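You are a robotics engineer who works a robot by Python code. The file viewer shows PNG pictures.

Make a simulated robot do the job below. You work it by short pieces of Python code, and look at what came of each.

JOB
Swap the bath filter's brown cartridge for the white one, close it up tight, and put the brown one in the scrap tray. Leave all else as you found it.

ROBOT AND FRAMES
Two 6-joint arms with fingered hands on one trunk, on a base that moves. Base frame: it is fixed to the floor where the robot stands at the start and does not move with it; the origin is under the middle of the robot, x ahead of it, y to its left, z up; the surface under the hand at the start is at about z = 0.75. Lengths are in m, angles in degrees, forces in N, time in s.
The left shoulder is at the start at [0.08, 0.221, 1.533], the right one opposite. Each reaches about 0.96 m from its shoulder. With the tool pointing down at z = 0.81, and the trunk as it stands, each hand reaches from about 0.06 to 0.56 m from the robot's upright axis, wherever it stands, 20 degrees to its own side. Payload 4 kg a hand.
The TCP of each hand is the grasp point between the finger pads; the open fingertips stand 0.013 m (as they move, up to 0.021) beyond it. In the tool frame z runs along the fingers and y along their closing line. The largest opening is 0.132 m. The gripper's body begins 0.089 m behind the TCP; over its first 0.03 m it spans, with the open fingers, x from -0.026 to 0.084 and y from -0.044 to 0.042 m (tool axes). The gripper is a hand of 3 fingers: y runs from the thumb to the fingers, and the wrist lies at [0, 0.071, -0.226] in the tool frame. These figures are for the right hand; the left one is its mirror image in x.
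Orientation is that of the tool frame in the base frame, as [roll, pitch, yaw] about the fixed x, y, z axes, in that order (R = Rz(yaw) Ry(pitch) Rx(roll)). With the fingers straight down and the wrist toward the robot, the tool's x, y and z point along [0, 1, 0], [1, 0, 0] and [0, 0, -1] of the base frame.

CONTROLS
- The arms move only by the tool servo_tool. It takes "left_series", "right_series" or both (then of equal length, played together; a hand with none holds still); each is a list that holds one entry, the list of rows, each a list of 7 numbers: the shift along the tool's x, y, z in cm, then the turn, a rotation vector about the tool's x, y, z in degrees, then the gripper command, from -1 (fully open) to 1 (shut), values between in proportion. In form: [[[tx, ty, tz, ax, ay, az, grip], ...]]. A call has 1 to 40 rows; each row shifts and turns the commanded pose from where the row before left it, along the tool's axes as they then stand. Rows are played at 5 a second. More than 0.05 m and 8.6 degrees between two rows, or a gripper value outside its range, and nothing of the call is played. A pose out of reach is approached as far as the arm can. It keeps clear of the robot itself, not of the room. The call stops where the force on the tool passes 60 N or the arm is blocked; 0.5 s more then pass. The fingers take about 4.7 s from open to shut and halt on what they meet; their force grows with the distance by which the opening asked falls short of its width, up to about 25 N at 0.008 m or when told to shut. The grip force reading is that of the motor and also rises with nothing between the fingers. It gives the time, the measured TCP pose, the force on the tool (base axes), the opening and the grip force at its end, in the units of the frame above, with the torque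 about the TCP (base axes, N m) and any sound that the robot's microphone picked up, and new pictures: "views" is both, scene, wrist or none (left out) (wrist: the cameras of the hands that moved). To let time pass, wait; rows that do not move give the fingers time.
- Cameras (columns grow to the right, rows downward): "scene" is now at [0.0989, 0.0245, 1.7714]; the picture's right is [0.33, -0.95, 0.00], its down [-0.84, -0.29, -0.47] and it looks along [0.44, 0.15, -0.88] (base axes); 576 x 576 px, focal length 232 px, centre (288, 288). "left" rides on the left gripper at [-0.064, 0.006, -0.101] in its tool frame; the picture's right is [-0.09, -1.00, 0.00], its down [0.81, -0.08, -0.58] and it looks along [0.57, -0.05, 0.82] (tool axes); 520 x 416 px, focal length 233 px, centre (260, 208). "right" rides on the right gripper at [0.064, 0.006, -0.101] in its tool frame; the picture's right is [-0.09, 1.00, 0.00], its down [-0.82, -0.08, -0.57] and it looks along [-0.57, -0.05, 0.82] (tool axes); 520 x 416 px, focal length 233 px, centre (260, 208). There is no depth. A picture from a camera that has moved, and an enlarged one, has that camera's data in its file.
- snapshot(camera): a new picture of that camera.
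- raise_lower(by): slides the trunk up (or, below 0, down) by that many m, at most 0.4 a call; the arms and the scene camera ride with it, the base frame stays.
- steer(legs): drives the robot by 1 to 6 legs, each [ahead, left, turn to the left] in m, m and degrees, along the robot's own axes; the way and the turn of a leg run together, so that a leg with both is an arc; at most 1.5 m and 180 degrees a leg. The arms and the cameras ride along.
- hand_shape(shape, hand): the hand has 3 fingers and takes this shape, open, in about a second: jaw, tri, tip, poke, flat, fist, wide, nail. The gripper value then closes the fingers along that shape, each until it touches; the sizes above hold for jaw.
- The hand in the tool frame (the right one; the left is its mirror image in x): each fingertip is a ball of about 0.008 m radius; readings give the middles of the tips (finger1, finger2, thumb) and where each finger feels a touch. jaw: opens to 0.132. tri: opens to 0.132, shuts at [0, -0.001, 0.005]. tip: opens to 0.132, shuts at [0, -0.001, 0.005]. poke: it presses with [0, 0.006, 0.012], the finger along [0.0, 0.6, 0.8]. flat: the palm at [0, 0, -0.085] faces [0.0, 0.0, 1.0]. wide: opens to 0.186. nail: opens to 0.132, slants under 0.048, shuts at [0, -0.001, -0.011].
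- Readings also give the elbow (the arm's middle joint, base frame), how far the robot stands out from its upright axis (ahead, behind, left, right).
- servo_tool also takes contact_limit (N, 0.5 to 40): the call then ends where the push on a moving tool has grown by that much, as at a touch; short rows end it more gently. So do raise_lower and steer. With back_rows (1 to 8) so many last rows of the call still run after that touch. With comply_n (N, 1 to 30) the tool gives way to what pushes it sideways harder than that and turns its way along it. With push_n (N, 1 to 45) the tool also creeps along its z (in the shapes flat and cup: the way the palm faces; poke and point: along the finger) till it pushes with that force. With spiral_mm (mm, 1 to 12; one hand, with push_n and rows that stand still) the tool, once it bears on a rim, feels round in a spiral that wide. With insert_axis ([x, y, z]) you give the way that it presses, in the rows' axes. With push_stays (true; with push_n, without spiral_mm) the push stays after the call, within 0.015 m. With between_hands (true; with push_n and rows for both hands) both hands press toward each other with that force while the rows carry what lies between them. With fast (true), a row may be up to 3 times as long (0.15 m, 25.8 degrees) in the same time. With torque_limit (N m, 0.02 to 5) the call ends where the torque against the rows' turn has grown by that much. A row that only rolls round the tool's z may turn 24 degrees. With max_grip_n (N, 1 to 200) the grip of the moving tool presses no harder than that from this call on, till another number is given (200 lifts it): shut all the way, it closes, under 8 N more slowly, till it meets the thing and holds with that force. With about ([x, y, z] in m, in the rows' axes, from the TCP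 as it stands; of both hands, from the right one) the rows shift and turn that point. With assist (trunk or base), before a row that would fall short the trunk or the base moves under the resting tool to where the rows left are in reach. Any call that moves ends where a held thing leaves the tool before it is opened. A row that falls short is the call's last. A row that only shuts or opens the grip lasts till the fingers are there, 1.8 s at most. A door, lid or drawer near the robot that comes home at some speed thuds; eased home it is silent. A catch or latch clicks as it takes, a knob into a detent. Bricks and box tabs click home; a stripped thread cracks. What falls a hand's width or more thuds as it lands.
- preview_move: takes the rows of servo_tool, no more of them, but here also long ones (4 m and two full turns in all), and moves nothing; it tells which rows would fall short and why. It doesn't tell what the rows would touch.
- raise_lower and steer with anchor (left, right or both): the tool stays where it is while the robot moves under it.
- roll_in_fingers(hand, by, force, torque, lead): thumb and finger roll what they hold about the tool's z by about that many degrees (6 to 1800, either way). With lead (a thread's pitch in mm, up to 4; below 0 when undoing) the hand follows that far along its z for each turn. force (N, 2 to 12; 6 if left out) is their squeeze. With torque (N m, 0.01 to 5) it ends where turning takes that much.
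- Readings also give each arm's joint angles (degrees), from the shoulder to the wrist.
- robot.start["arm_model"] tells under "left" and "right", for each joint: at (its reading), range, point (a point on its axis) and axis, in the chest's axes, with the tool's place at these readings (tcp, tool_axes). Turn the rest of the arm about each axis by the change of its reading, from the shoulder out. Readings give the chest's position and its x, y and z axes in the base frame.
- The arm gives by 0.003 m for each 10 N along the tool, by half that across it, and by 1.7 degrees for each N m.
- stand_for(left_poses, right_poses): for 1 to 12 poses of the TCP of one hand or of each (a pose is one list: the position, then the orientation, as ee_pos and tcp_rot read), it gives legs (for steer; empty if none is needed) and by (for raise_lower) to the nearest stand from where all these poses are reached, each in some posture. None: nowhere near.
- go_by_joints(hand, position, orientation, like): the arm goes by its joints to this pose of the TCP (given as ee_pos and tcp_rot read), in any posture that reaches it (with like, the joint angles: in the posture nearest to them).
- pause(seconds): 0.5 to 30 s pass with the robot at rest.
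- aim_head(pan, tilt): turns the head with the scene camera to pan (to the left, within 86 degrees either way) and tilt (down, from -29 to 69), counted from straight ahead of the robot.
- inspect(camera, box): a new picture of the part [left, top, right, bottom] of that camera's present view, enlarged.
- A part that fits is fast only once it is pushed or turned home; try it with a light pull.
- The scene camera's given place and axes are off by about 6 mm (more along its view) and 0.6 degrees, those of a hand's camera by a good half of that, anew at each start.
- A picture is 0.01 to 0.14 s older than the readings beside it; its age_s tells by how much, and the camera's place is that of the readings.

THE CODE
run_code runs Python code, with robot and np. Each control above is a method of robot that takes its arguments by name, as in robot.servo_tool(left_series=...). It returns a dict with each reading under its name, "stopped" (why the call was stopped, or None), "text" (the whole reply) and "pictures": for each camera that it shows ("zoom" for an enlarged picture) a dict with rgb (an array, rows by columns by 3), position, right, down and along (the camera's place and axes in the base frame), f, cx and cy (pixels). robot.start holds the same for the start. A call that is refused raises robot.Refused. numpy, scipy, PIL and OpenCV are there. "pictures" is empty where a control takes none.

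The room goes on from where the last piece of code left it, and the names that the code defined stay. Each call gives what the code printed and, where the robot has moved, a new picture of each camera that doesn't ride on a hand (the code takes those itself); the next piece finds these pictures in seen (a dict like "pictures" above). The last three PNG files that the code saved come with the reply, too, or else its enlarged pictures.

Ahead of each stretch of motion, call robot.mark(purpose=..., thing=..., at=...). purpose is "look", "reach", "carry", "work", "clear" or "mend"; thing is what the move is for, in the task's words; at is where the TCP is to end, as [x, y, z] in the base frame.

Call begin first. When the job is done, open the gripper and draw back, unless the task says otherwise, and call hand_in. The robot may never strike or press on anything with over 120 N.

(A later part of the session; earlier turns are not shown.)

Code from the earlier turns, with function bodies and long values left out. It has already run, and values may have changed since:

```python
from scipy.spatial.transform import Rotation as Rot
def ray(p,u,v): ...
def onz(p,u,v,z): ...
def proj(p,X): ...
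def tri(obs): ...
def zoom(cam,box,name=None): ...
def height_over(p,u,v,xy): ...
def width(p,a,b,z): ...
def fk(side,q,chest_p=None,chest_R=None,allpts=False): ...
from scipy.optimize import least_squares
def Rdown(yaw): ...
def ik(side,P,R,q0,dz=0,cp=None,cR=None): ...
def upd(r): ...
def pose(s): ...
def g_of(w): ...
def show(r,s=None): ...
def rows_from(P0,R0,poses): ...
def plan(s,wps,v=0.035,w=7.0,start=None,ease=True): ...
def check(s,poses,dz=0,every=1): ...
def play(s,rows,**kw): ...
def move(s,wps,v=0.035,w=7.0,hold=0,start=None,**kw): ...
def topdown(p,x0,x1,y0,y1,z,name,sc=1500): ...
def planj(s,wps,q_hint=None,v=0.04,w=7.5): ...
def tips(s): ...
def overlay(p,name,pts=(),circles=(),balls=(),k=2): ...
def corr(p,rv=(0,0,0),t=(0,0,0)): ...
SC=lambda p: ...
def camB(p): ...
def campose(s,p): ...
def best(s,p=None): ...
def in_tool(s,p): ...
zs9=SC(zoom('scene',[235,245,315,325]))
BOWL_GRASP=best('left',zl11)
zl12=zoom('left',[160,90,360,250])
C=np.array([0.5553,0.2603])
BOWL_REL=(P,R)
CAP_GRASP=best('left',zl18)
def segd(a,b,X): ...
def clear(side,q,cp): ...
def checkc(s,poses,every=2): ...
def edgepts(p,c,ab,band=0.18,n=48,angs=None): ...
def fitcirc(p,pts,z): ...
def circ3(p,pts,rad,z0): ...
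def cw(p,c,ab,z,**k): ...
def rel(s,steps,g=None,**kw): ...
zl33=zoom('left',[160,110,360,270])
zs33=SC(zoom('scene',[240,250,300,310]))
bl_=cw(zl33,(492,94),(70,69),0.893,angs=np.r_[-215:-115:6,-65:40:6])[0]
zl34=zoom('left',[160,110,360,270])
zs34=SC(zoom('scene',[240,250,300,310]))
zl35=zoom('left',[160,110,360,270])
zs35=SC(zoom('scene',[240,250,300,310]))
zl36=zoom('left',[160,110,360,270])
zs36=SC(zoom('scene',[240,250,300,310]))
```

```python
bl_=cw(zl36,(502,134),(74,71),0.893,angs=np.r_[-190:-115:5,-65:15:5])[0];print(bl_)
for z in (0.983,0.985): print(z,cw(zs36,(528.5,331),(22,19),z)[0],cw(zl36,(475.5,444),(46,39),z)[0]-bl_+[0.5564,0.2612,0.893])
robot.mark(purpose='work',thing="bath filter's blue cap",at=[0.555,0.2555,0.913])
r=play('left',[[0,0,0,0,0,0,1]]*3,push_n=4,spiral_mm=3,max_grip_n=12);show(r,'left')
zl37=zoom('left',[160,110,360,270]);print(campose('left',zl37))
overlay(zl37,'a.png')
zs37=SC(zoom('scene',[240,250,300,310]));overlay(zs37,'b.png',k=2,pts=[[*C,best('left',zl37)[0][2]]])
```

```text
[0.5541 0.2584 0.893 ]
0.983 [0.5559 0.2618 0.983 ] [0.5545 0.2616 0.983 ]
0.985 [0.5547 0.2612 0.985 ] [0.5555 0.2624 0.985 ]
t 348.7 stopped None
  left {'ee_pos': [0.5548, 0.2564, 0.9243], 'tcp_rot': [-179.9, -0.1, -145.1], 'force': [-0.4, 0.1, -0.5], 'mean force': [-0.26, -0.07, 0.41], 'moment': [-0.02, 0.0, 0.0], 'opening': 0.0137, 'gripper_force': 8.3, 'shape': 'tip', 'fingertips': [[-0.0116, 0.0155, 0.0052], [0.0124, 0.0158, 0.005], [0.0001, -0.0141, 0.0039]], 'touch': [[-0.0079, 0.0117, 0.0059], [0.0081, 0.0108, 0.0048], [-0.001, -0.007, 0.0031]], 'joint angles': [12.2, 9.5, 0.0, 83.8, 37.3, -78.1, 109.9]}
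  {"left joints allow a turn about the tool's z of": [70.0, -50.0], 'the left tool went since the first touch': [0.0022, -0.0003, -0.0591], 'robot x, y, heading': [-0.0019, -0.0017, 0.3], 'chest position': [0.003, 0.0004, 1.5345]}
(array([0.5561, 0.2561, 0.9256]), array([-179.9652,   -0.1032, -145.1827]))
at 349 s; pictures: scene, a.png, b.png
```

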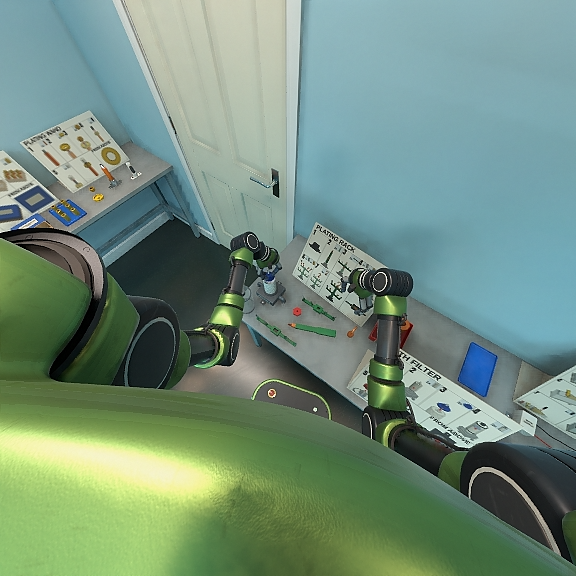

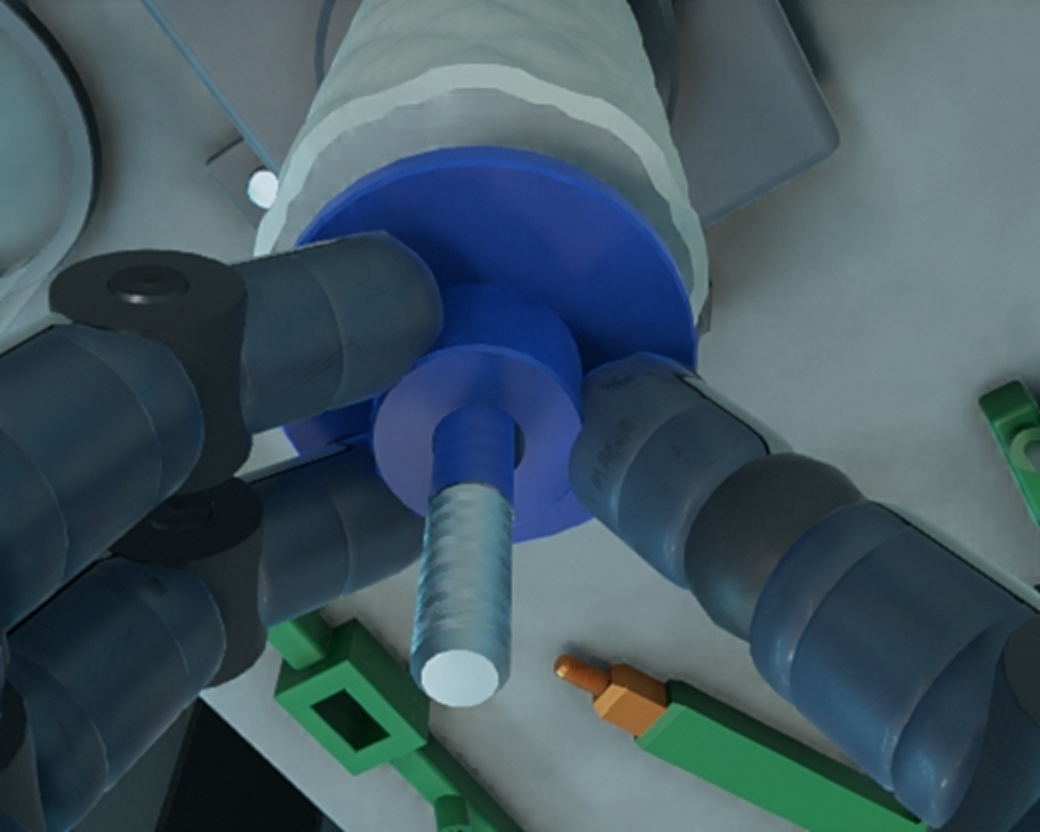

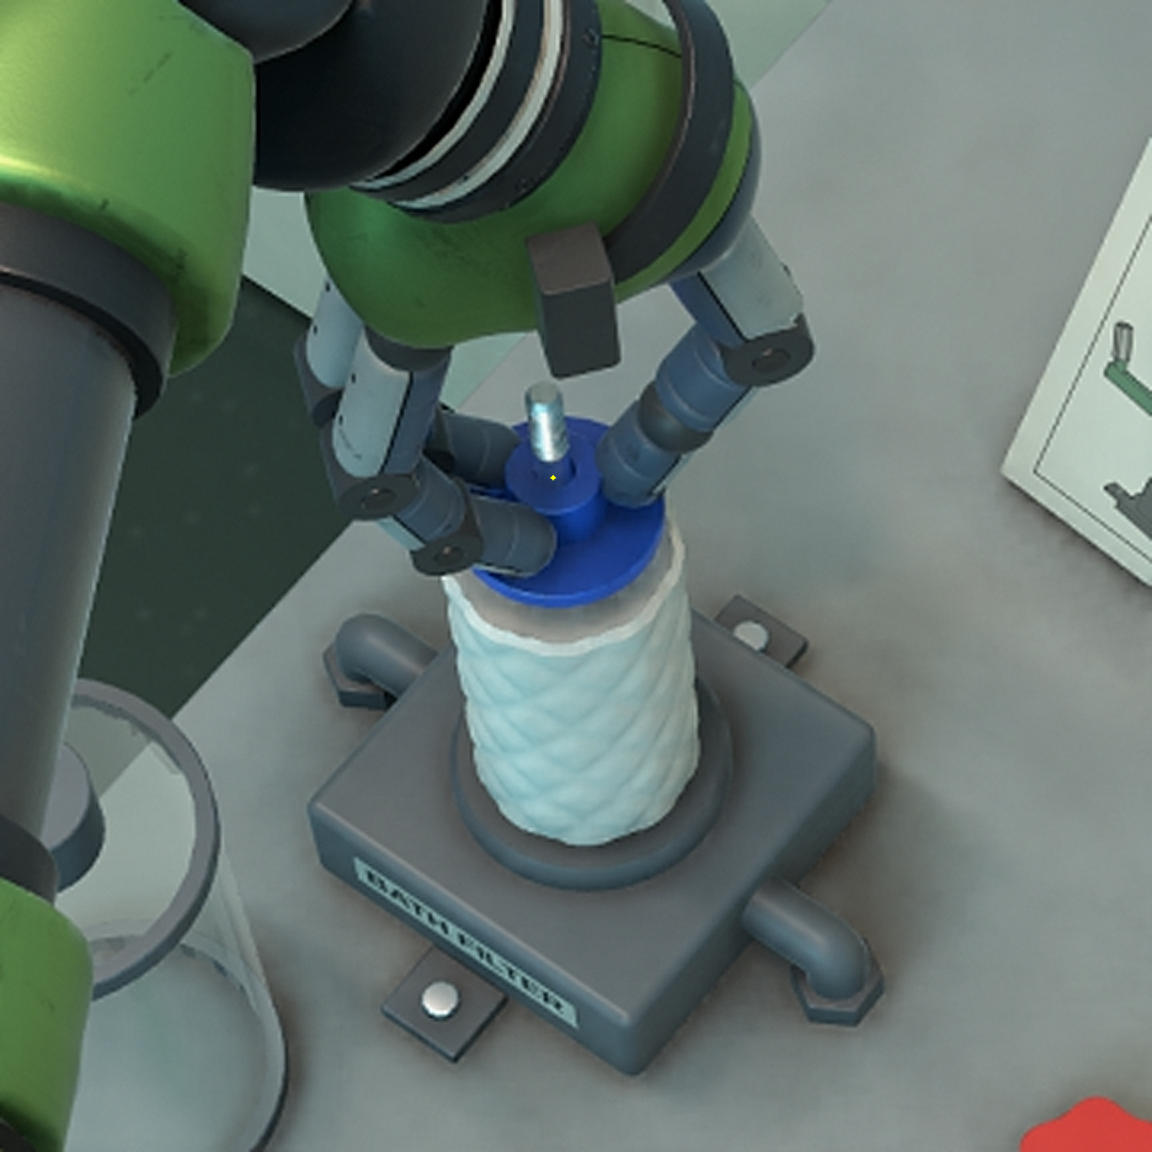

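```python
r=rel('left',[[0,0,-0.002]]*10,contact_limit=5)
zl38=zoom('left',[160,110,360,270]);print(campose('left',zl38),CAP_GRASP[0])
overlay(zl38,'a.png')
zs38=SC(zoom('scene',[249,262,291,304]));overlay(zs38,'b.png',k=2)
```

```text
t 351.2 stopped stopped in row 10 (left hand): the force on the tool changed by as much as was asked; the commanded pose now lies on the row's line, as far along as the tool got
  left {'ee_pos': [0.5557, 0.2555, 0.9117], 'tcp_rot': [-179.9, -0.1, -145.1], 'force': [-0.4, 0.3, -0.5], 'moment': [0.01, -0.02, 0.03], 'opening': 0.0143, 'gripper_force': 11.9, 'shape': 'tip', 'fingertips': [[-0.0116, 0.0155, 0.0052], [0.0124, 0.0158, 0.005], [-0.0004, -0.0128, 0.0036]], 'touch': [[-0.0073, 0.011, 0.0044], [0.008, 0.0104, 0.0045], [0.0001, -0.0071, 0.004]], 'joint angles': [12.2, 9.6, 0.0, 81.5, 37.6, -76.4, 108.5]}
  {"left joints allow a turn about the tool's z of": [70.0, -50.0], 'robot x, y, heading': [-0.0019, -0.0017, 0.3], 'chest position': [0.0032, 0.0004, 1.5344], 'stopped in row 10 (left hand)': "the force on the tool changed by as much as was asked; the commanded pose now lies on the row's line, as far along as the tool got"}
(array([0.5559, 0.2555, 0.9125]), array([-179.9117,   -0.1003, -145.1453])) [0.5545 0.2559 0.9128]
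at 351 s; pictures: scene, a.png, b.png
```

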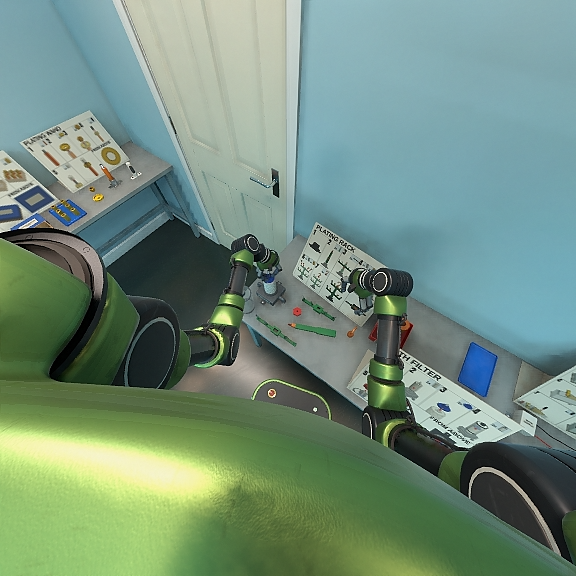

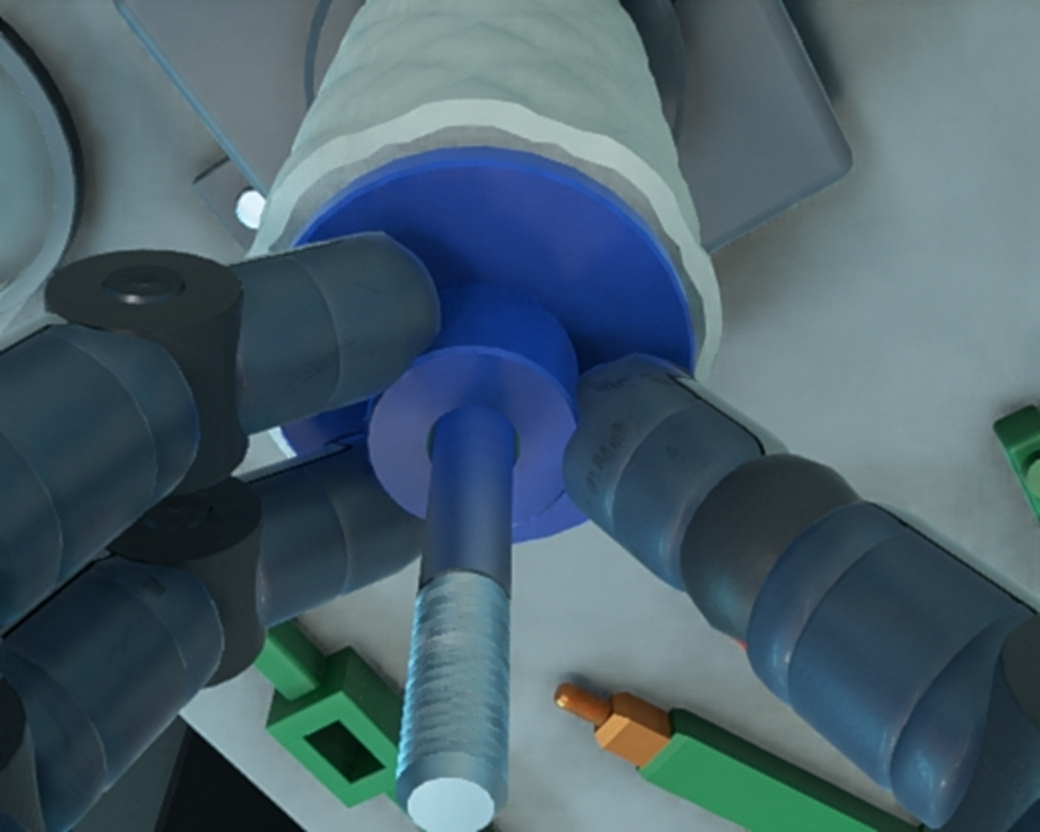

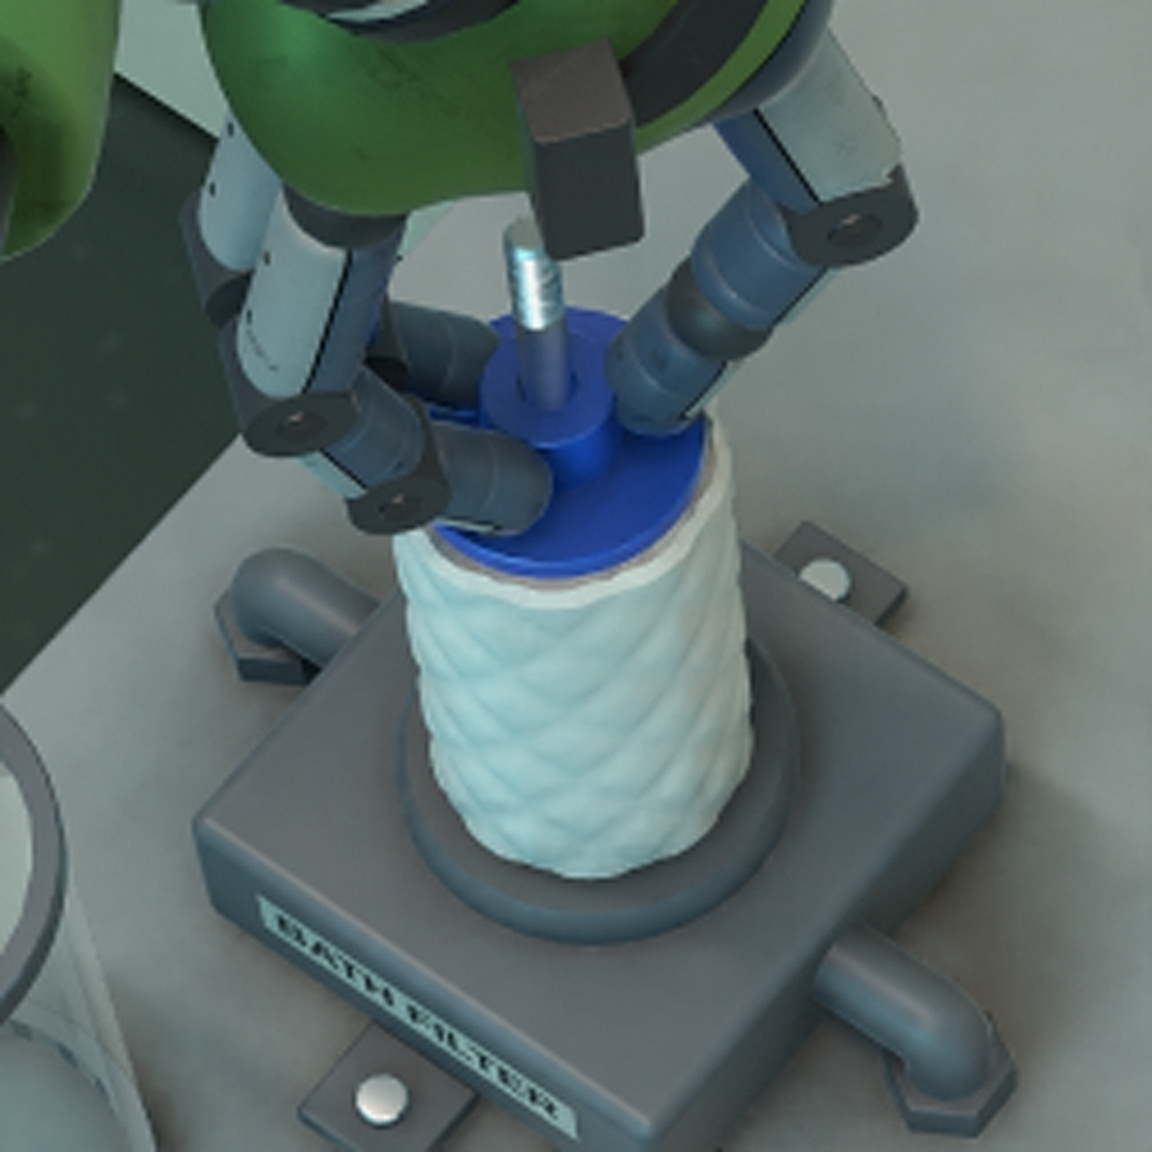

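```python
robot.mark(purpose='clear',thing="bath filter's blue cap",at=[*C,0.99])
g=g_of(0.047)
r=play('left',[[0,0,-0.05,0,0,0,g_of(0.025)],[0,0,0,0,0,0,g]]);show(r,'left')
P,R=best('left');Pb=BOWL_REL[0]
robot.mark(purpose='reach',thing="bath filter's clear bowl",at=[Pb[0],Pb[1],0.903])
r=move('left',[(P+[-0.001,0.002,0.07],R,g),(P+[-0.012,0.011,0.084],Rdown(216),g),([Pb[0]+0.02,Pb[1]-0.016,0.985],Rdown(221),g),([Pb[0],Pb[1],0.935],Rdown(222),g)],v=0.022,start=(P,R))
zl39=zoom('left',[160,70,360,230]);print(campose('left',zl39))
overlay(zl39,'a.png')
zs39=SC(zoom('scene',[249,262,291,304]));overlay(zs39,'b.png',k=2)
```

```text
t 352.8 stopped None
  left {'ee_pos': [0.5557, 0.2555, 0.9118], 'tcp_rot': [-179.9, -0.1, -145.1], 'force': [-0.2, -0.4, -0.3], 'moment': [0.0, -0.03, 0.0], 'opening': 0.0473, 'gripper_force': 0.0, 'shape': 'tip', 'fingertips': [[-0.0121, 0.0313, 0.0051], [0.0118, 0.031, 0.0052], [-0.0002, -0.033, 0.0036]], 'joint angles': [12.2, 9.6, 0.0, 81.5, 37.6, -76.4, 108.5]}
  {"left joints allow a turn about the tool's z of": [70.0, -50.0], 'robot x, y, heading': [-0.0019, -0.0017, 0.3], 'chest position': [0.003, 0.0004, 1.5345]}
t 355.9 stopped None
  left {'ee_pos': [0.4517, 0.3438, 0.9368], 'tcp_rot': [179.8, 0.0, -137.8], 'force': [-0.1, -0.7, -0.3], 'moment': [0.03, -0.01, -0.02], 'opening': 0.0473, 'gripper_force': 0.1, 'shape': 'tip', 'fingertips': [[-0.0121, 0.0313, 0.0051], [0.0118, 0.031, 0.0052], [-0.0002, -0.033, 0.0036]], 'joint angles': [28.4, -2.6, 0.0, 99.8, 38.5, -86.8, 105.1]}
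  {"left joints allow a turn about the tool's z of": [40.0, -60.0], 'robot x, y, heading': [-0.0019, -0.0017, 0.3], 'chest position': [0.0026, 0.0013, 1.5334]}
(array([0.4515, 0.3426, 0.9346]), array([ 179.6841,    0.0645, -137.9074]))
at 356 s; pictures: scene, a.png, b.png
```

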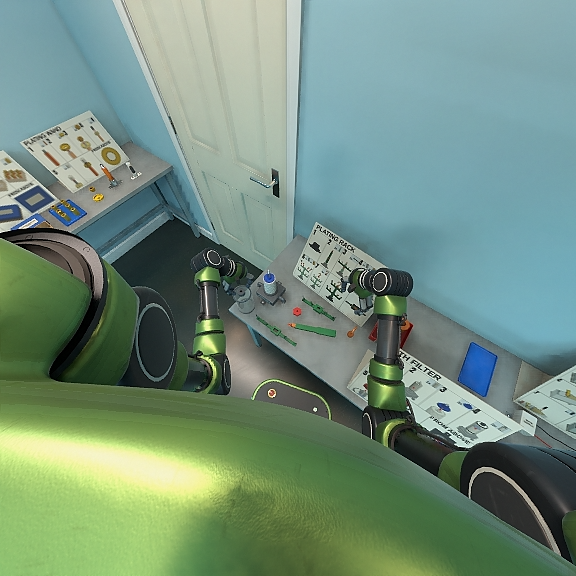

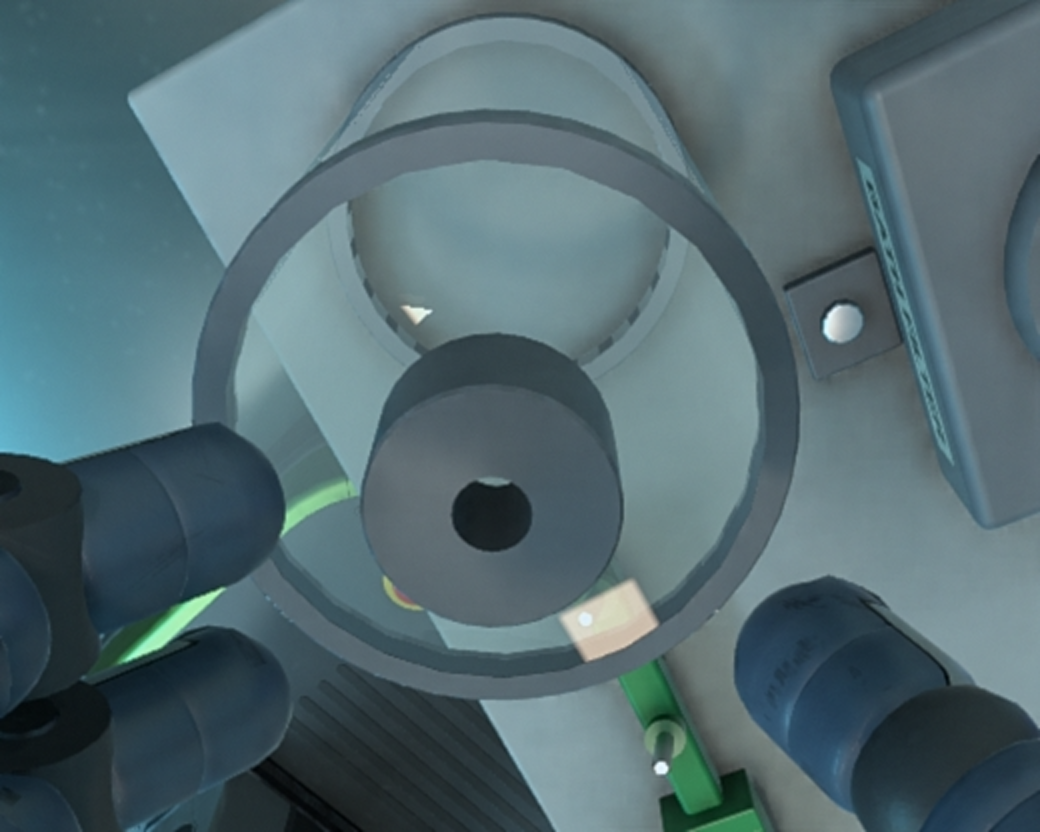

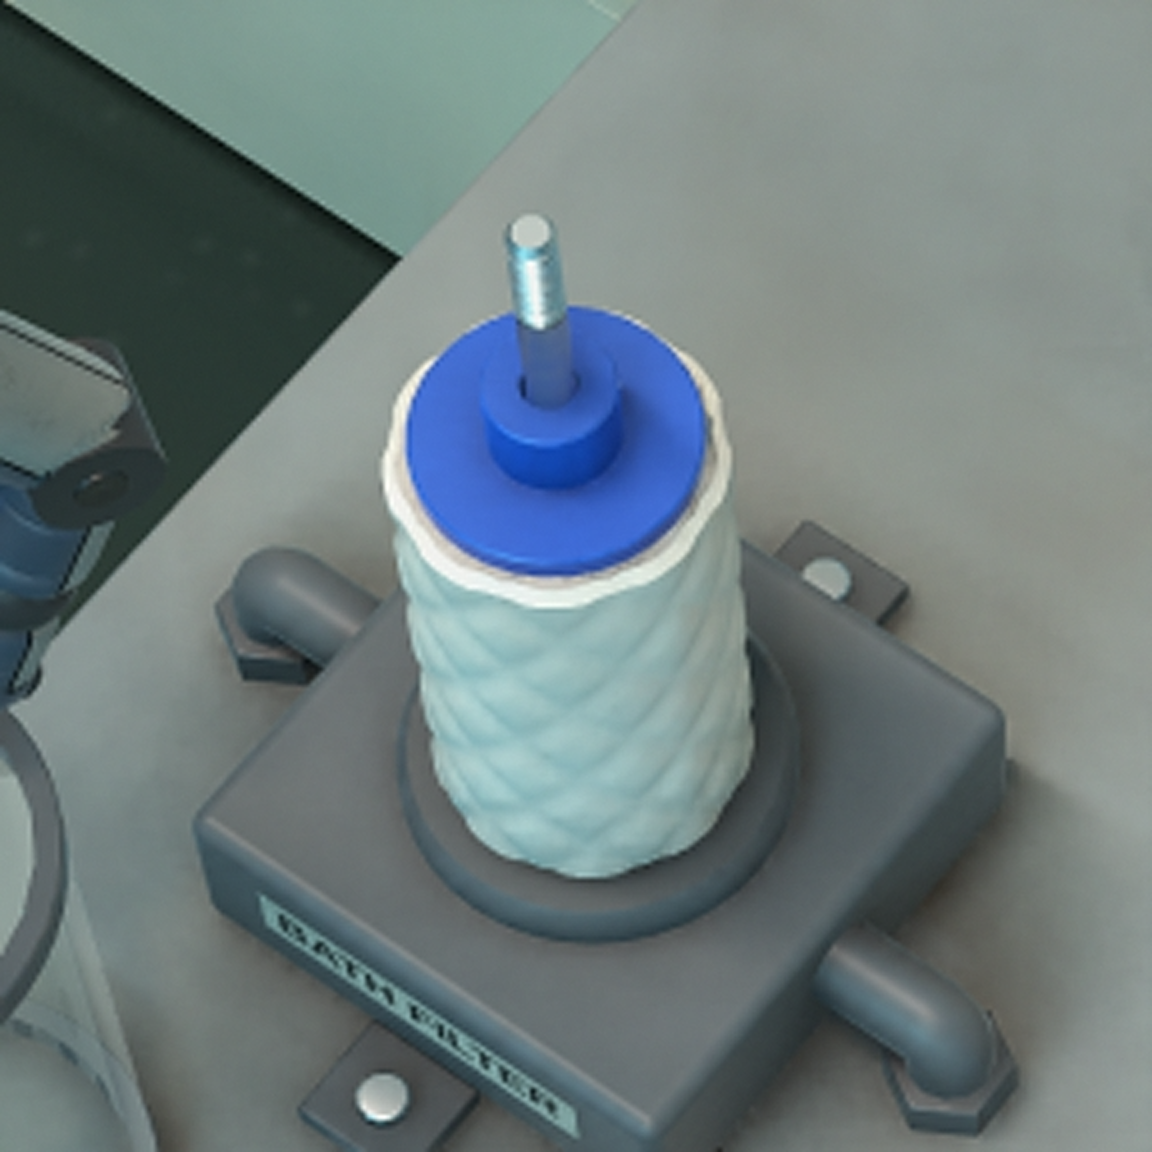

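```python
def hubfit(p,c,ab,z0): return circ3(in_tool('left',p),edgepts(p,(c[0]/2,c[1]/2),(ab[0]/2,ab[1]/2),angs=np.r_[-50:230:7]),0.00456,z0)[0]
h0=hubfit(zl12,(491,575),(48,40),0);h1=hubfit(zl39,(492,514),(40,37),0.03);print(h0,h1)
P,R=best('left',zl39);dz=P[2]-0.9035
h0=onz(in_tool('left',zl12),491/2,575/2,-0.0025);h1=onz(in_tool('left',zl39),492/2,514/2,-0.0025+dz);d=h1-h0;print(d)
r=move('left',[(P+R@[d[0],d[1],d[2]*0.5],Rdown(222),g),(P+R@d,Rdown(222),g_of(0.042))],v=0.012,start=(P,R))
zl40=zoom('left',[160,90,360,250]);print(campose('left',zl40))
overlay(zl40,'a.png')
```

```text
[-0.0014  0.0029 -0.0058] [-0.0038  0.0035  0.0244]
[-0.0021  0.0007  0.0322]
t 357.4 stopped None
  left {'ee_pos': [0.4525, 0.3458, 0.9031], 'tcp_rot': [-179.7, -0.1, -137.9], 'force': [-0.2, -0.2, 0.8], 'moment': [-0.01, 0.0, 0.0], 'opening': 0.0417, 'gripper_force': 0.1, 'shape': 'tip', 'fingertips': [[-0.0113, 0.0285, 0.0048], [0.0117, 0.0294, 0.0061], [-0.0005, -0.0306, 0.0039]], 'joint angles': [29.0, -1.8, 0.0, 93.5, 39.3, -82.9, 101.2]}
  {"left joints allow a turn about the tool's z of": [50.0, -60.0], 'robot x, y, heading': [-0.0019, -0.0017, 0.3], 'chest position': [0.0026, 0.0014, 1.5334]}
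(array([0.4535, 0.3452, 0.9031]), array([-179.891 ,   -0.1035, -137.9248]))
at 357 s; pictures: scene, a.png
```

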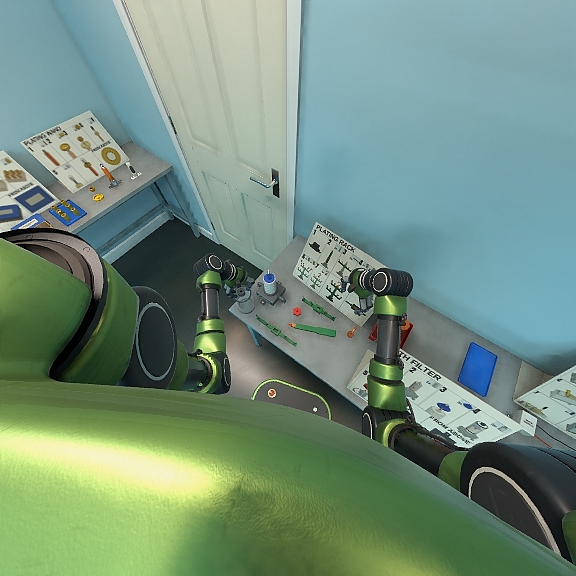

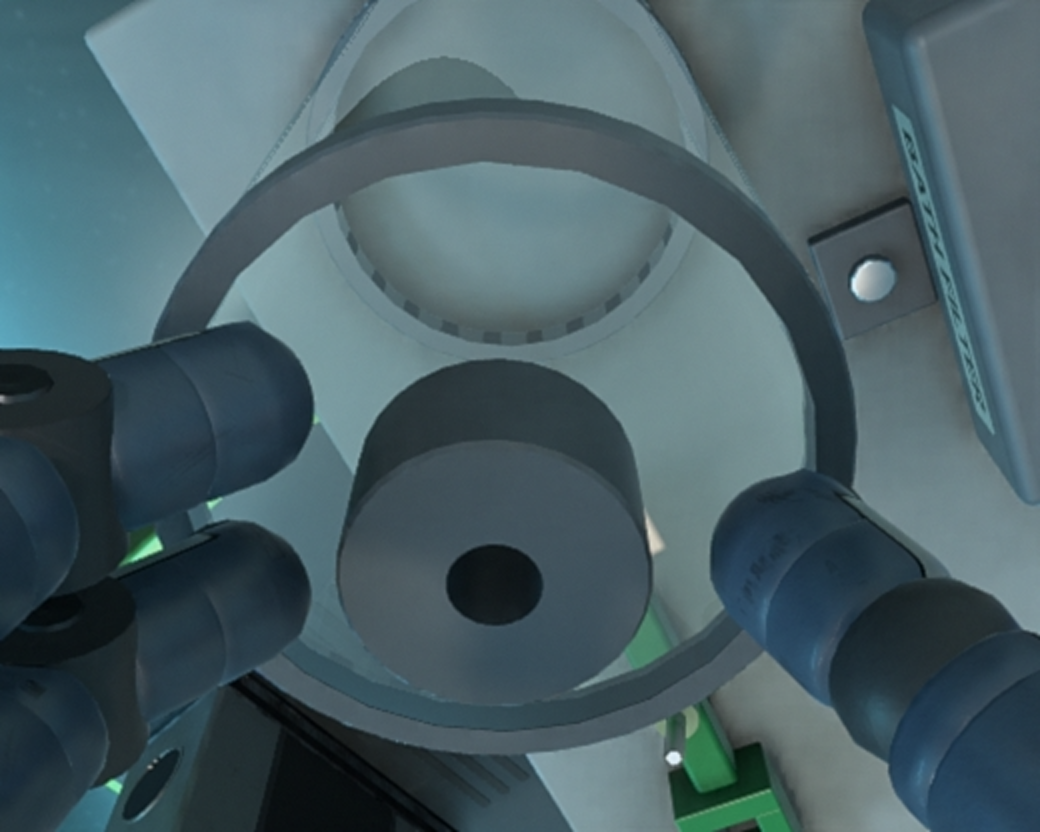

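```python
r=play('left',[[0.07,0,0,0,0,0,g_of(0.036)]]+[[0,0,0,0,0,0,1]]*4,max_grip_n=18);show(r,'left')
zl41=zoom('left',[160,90,360,250]);overlay(zl41,'c.png',k=1)
assert r['left_gripper_force']>8 and len(r['left_touch'])==3
P,R=best('left',zl41);Pg=BOWL_GRASP[0];print(Pg)
robot.mark(purpose='carry',thing="bath filter's clear bowl",at=list(Pg))
dR=lambda a:Rot.from_euler('z',a,degrees=True).as_matrix()@R
rows0=rows_from(P,R,[(P+[0,0,0.003],R,1)])
rows,poses=plan('left',[(P+[0,0,0.13],dR(5),1),([0.485,0.317,1.135],dR(9),1),([Pg[0]-0.008,Pg[1]+0.006,1.148],dR(1),1),([Pg[0],Pg[1],1.135],dR(-2),1)],v=0.022,w=5,start=(P+[0,0,0.003],R))
pv=robot.preview_move(left_series=[rows0+rows])['text'];print(pv);assert pv.startswith('every')
r=play('left',rows0+rows);show(r,'left')
zl42=zoom('left',[160,50,360,210]);print(campose('left',zl42))
overlay(zl42,'a.png')
P,R=best('left',zl42)
zs42=SC(zoom('scene',[225,220,315,310]));overlay(zs42,'b.png',k=2,pts=[[*C,P[2]+0.002]],circles=[([*C,P[2]-0.153],0.04)])
```

```text
t 359.5 stopped None
  left {'ee_pos': [0.4512, 0.3458, 0.9015], 'tcp_rot': [-179.8, -0.2, -137.9], 'force': [-1.0, -0.1, 0.1], 'mean force': [-0.26, 0.07, 0.09], 'moment': [0.03, 0.0, 0.01], 'opening': 0.0241, 'gripper_force': 13.0, 'shape': 'tip', 'fingertips': [[-0.0121, 0.0192, 0.0049], [0.0114, 0.0201, 0.0048], [-0.0001, -0.0188, 0.003]], 'touch': [[-0.0084, 0.0138, 0.004], [0.0083, 0.016, 0.0046], [0.0002, -0.0129, 0.0031]], 'joint angles': [28.9, -1.9, 0.0, 93.6, 39.3, -82.8, 101.3]}
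  {"left joints allow a turn about the tool's z of": [50.0, -60.0], 'robot x, y, heading': [-0.0019, -0.0017, 0.3], 'chest position': [0.0026, 0.0014, 1.5334]}
[0.5556 0.2587 0.9392]
every row is in reach
left fingertips at the last pose, as now bent (base frame): [[0.552, 0.28, 1.132], [0.533, 0.265, 1.132], [0.567, 0.243, 1.134]]
t 364.0 stopped None
  left {'ee_pos': [0.5559, 0.2597, 1.1377], 'tcp_rot': [-179.9, 0.1, -139.9], 'force': [0.3, 0.0, -3.4], 'moment': [0.01, -0.02, 0.0], 'opening': 0.0238, 'gripper_force': 18.2, 'shape': 'tip', 'fingertips': [[-0.0121, 0.0192, 0.0049], [0.0114, 0.0201, 0.0048], [-0.0001, -0.0188, 0.003]], 'touch': [[-0.0085, 0.0135, 0.0047], [0.0078, 0.0149, 0.0056], [0.0003, -0.0129, 0.0032]], 'joint angles': [12.2, 16.4, 0.0, 111.5, 35.8, -103.2, 134.0]}
  {"left joints allow a turn about the tool's z of": [20.0, -40.0], 'robot x, y, heading': [-0.0019, -0.0017, 0.3], 'chest position': [0.0045, 0.002, 1.5331]}
(array([0.5559, 0.2586, 1.1379]), array([-179.9139,    0.1204, -140.0587]))
at 364 s; pictures: scene, c.png, a.png, b.png
```

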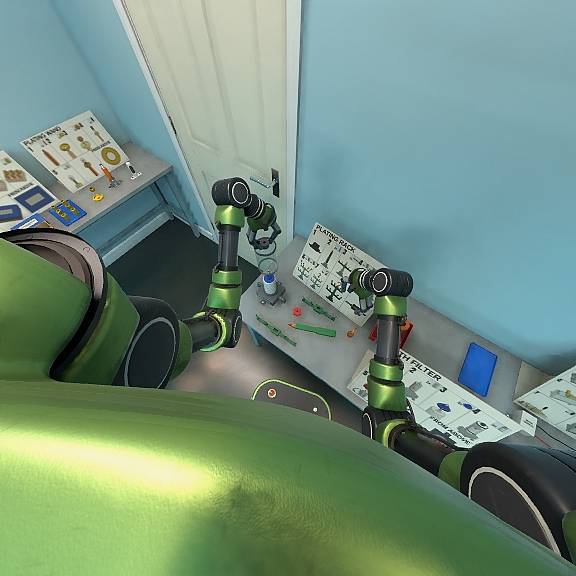

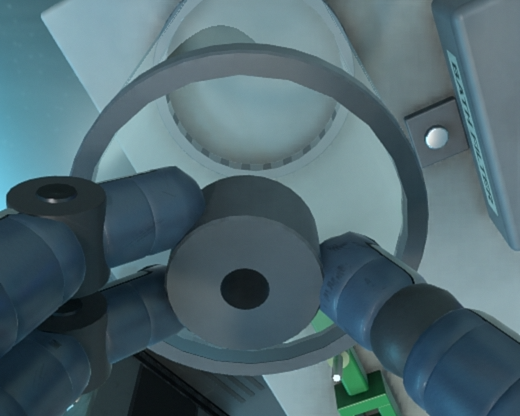

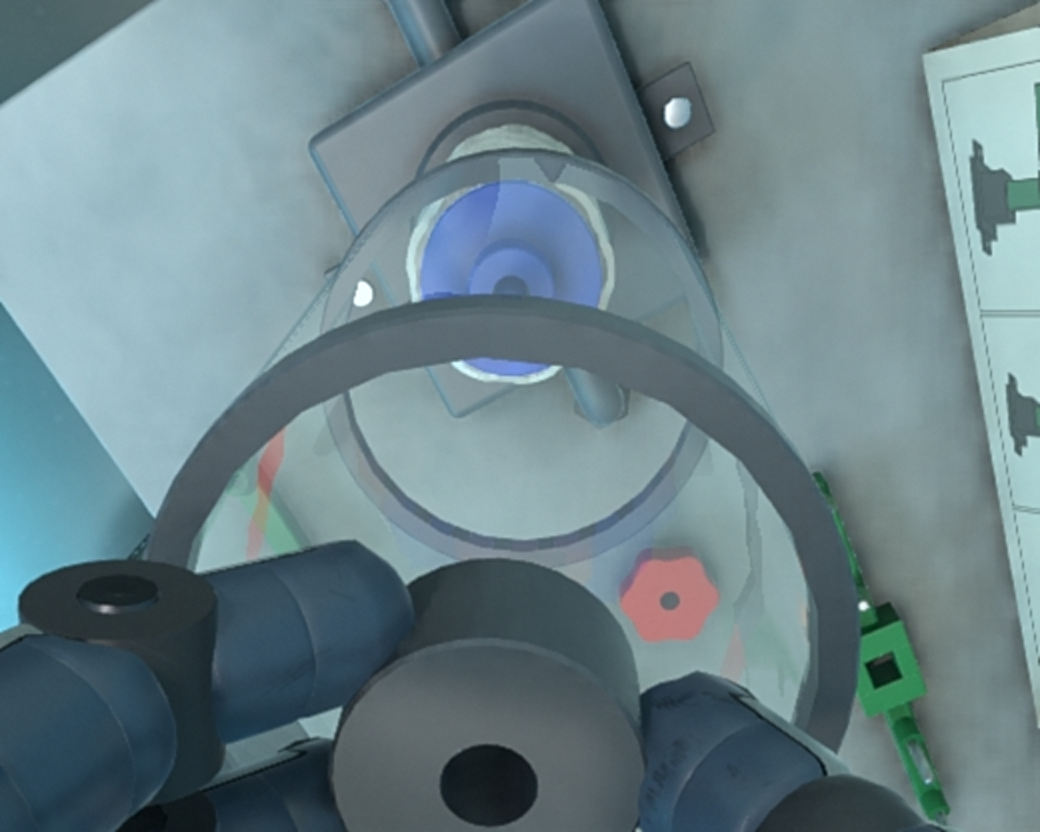

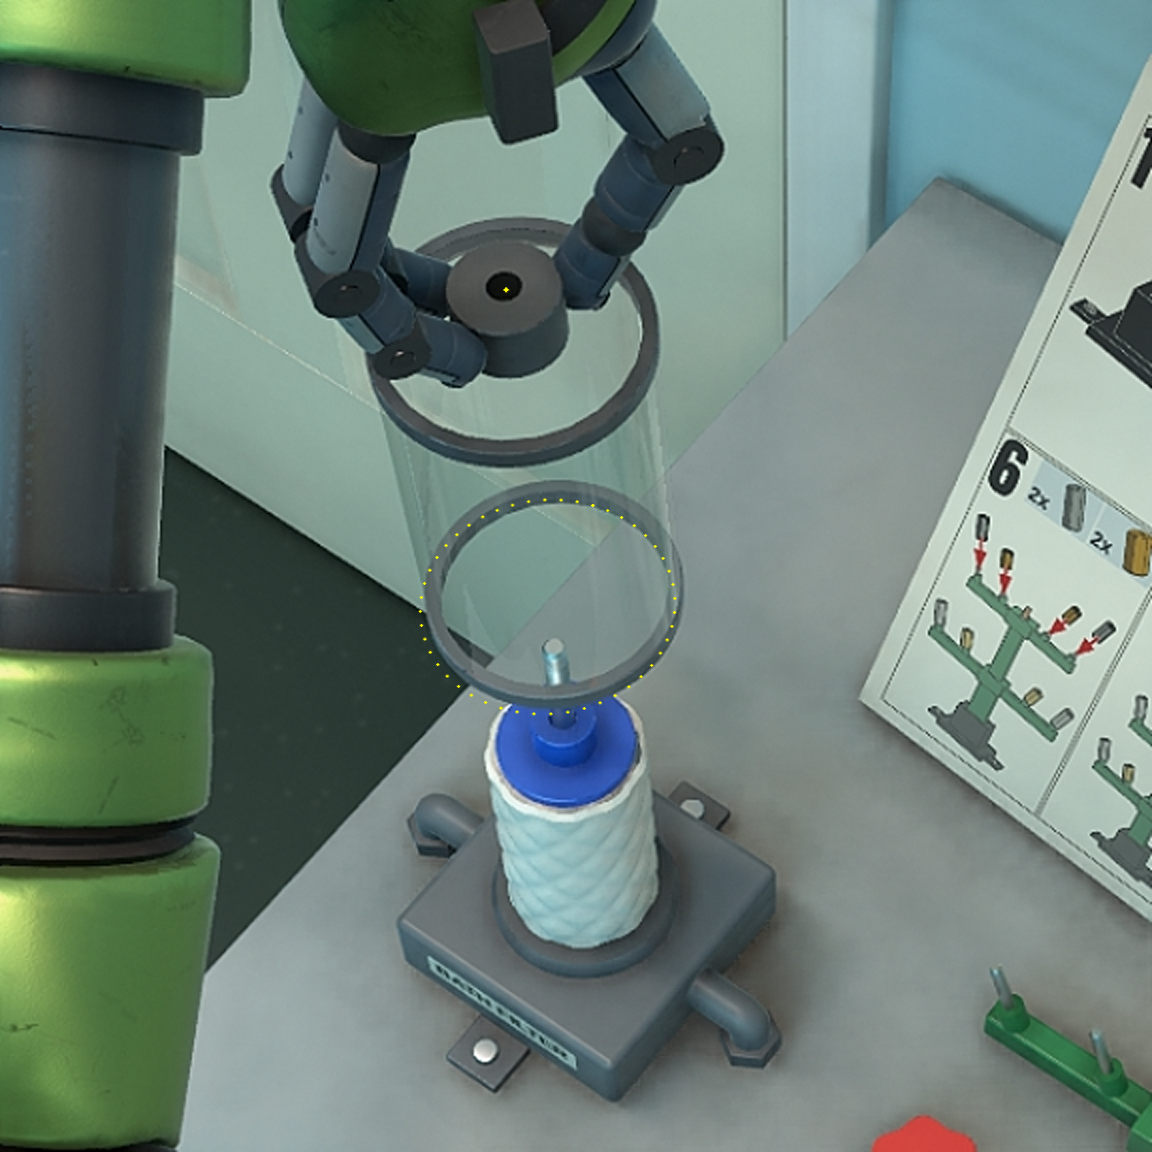

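```python
R2=R@Rot.from_euler('x',-1.2,degrees=True).as_matrix()
r=move('left',[(P+[-0.0005,-0.0003,-0.05],R2,1),([P[0]-0.0005,P[1]-0.0003,0.992],R2,1)],v=0.014,start=(P,R))
zl43=zoom('left',[160,70,360,230]);print(campose('left',zl43))
overlay(zl43,'a.png')
P,R=best('left',zl43)
zs43=SC(zoom('scene',[240,250,300,310]));overlay(zs43,'b.png',k=2,pts=[[*C,P[2]+0.003]],circles=[([*C,P[2]-0.152],0.04)])
```

```text
t 367.2 stopped None
  left {'ee_pos': [0.5561, 0.259, 0.991], 'tcp_rot': [178.9, 0.3, -139.9], 'force': [-0.4, -0.3, -1.7], 'moment': [0.03, -0.05, -0.02], 'opening': 0.0234, 'gripper_force': 17.6, 'shape': 'tip', 'fingertips': [[-0.0124, 0.0181, 0.0052], [0.0114, 0.019, 0.0052], [0.0004, -0.0199, 0.0045]], 'touch': [[-0.008, 0.0142, 0.005], [0.0082, 0.0148, 0.0048], [-0.0004, -0.0137, 0.0043]], 'joint angles': [11.5, 9.2, 0.0, 95.6, 33.5, -84.5, 121.2]}
  {"left joints allow a turn about the tool's z of": [50.0, -40.0], 'robot x, y, heading': [-0.0019, -0.0017, 0.3], 'chest position': [0.0043, 0.002, 1.5331]}
(array([0.5558, 0.2577, 0.9911]), array([ 178.8849,    0.2944, -139.9786]))
at 367 s; pictures: scene, a.png, b.png
```

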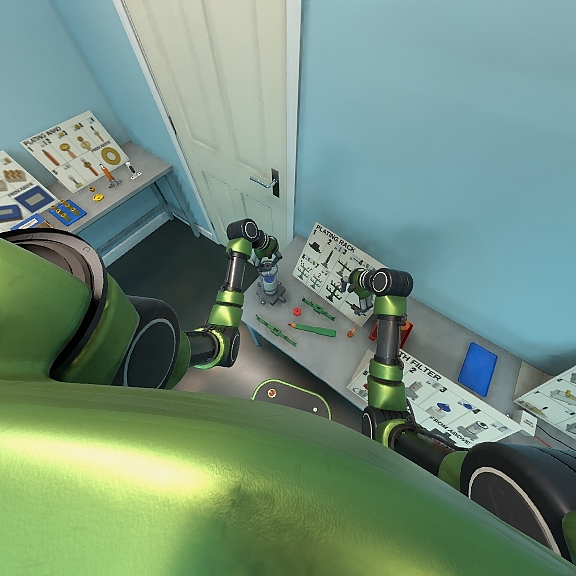

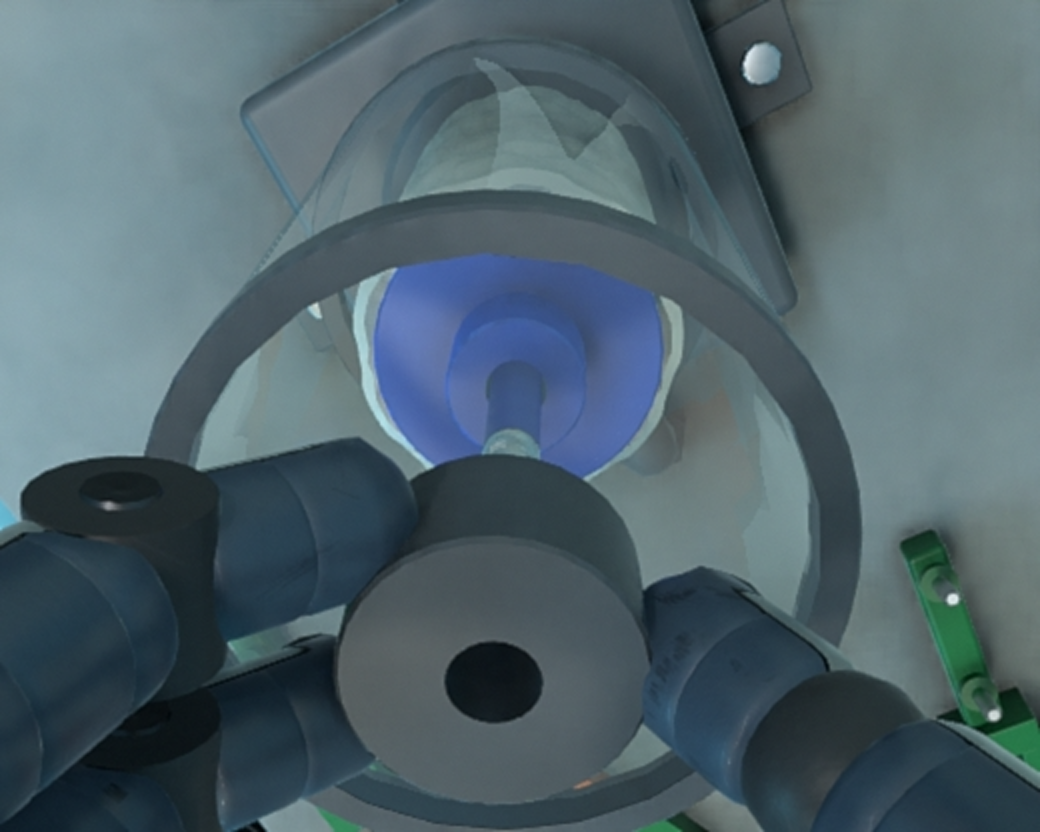

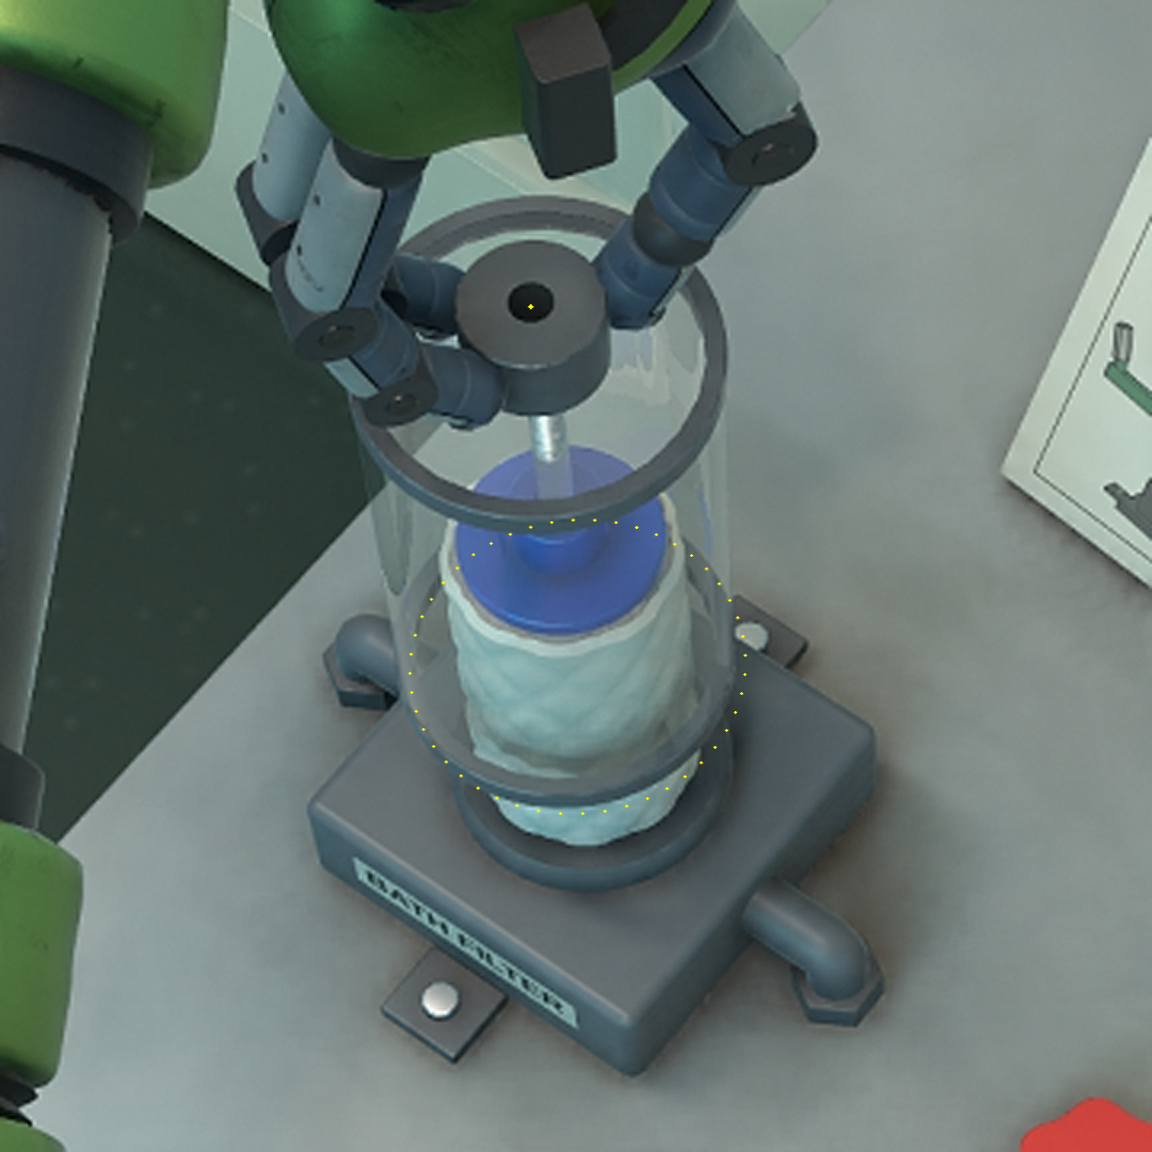

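```python
def ring(p,c,ab,z):
    pts=edgepts(p,(c[0]/2,c[1]/2),(ab[0]/2,ab[1]/2),band=0.025,angs=np.r_[5:176:5]);X=np.array([onz(p,u,v,z) for u,v in pts])[:,:2]
    s=least_squares(lambda x:(np.linalg.norm(X-x,axis=1)-0.0402)*1000,C,loss='soft_l1',f_scale=0.1);return s.x,np.median(abs(s.fun))
print('rest',ring(zs9,(518,645),(119,106),0.787))
print('now',ring(zs43,(565.5,658),(169.5,148),P[2]+0.003-0.154))
print('cap left',cw(zl43,(518,352),(144,140),0.899,band=0.05,angs=np.r_[-20:60:5,130:210:5]),'cap scene',cw(zs39,(555,435),(150,130),0.899,band=0.04,angs=np.r_[-200:-110:5,-80:20:5]))
for z in (0.993,0.995): print(z,cw(zs43,(531,301),(23,20),z)[0],cw(zl43,(494,682),(48,40),z)[0])
```

```text
rest (array([0.5568, 0.2598]), np.float64(0.5862305262095968))
now (array([0.5559, 0.2628]), np.float64(0.20628408609572185))
cap left (array([0.5544, 0.2591, 0.899 ]), np.float64(0.023370518693749724), np.float64(0.04971155149069255)) cap scene (array([0.5556, 0.2604, 0.899 ]), np.float64(0.02400263373171951), np.float64(0.09295703633059246))
0.993 [0.5569 0.261  0.993 ] [0.5531 0.2585 0.993 ]
0.995 [0.5557 0.2604 0.995 ] [0.5541 0.2594 0.995 ]
at 367 s; pictures: none, as the robot has not moved
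```

```python
R2=Rot.from_euler('x',-0.9,degrees=True).as_matrix()@R
Rm=Rot.from_euler('x',-0.45,degrees=True).as_matrix()@R
rows=rows_from(P,R,[(P+[0,0,-0.002],Rm,1)]+[(P+[0,0,-z],R2,1) for z in np.r_[np.arange(0.004,0.021,0.002),0.023,0.026,0.029,0.032,0.035]])
r=play('left',rows,contact_limit=3);show(r,'left')
zl44=zoom('left',[160,70,360,230]);print(campose('left',zl44))
overlay(zl44,'a.png')
P,R=best('left',zl44)
zs44=SC(zoom('scene',[240,250,300,310]));overlay(zs44,'b.png',k=2,pts=[[*C,P[2]+0.004]],circles=[([*C,P[2]-0.150],0.04)])
```

```text
t 371.0 stopped stopped in row 15 (left hand): the force on the tool changed by as much as was asked; the commanded pose now lies on the row's line, as far along as the tool got
  left {'ee_pos': [0.555, 0.2588, 0.9578], 'tcp_rot': [179.5, -0.5, -139.9], 'force': [0.4, 0.5, -1.8], 'moment': [0.01, -0.04, -0.04], 'opening': 0.0233, 'gripper_force': 17.8, 'shape': 'tip', 'fingertips': [[-0.0124, 0.0181, 0.0052], [0.0114, 0.019, 0.0052], [0.0004, -0.0199, 0.0045]], 'touch': [[-0.0077, 0.0136, 0.0051], [0.0073, 0.0147, 0.0047], [0.0, -0.0141, 0.0039]], 'joint angles': [11.9, 8.8, 0.0, 90.5, 34.9, -80.3, 118.2]}
  {"left joints allow a turn about the tool's z of": [60.0, -40.0], 'robot x, y, heading': [-0.0019, -0.0017, 0.3], 'chest position': [0.0045, 0.002, 1.5331], 'stopped in row 15 (left hand)': "the force on the tool changed by as much as was asked; the commanded pose now lies on the row's line, as far along as the tool got"}
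(array([0.5559, 0.2571, 0.9585]), array([ 179.4054,   -0.3717, -140.0024]))
at 371 s; pictures: scene, a.png, b.png
```

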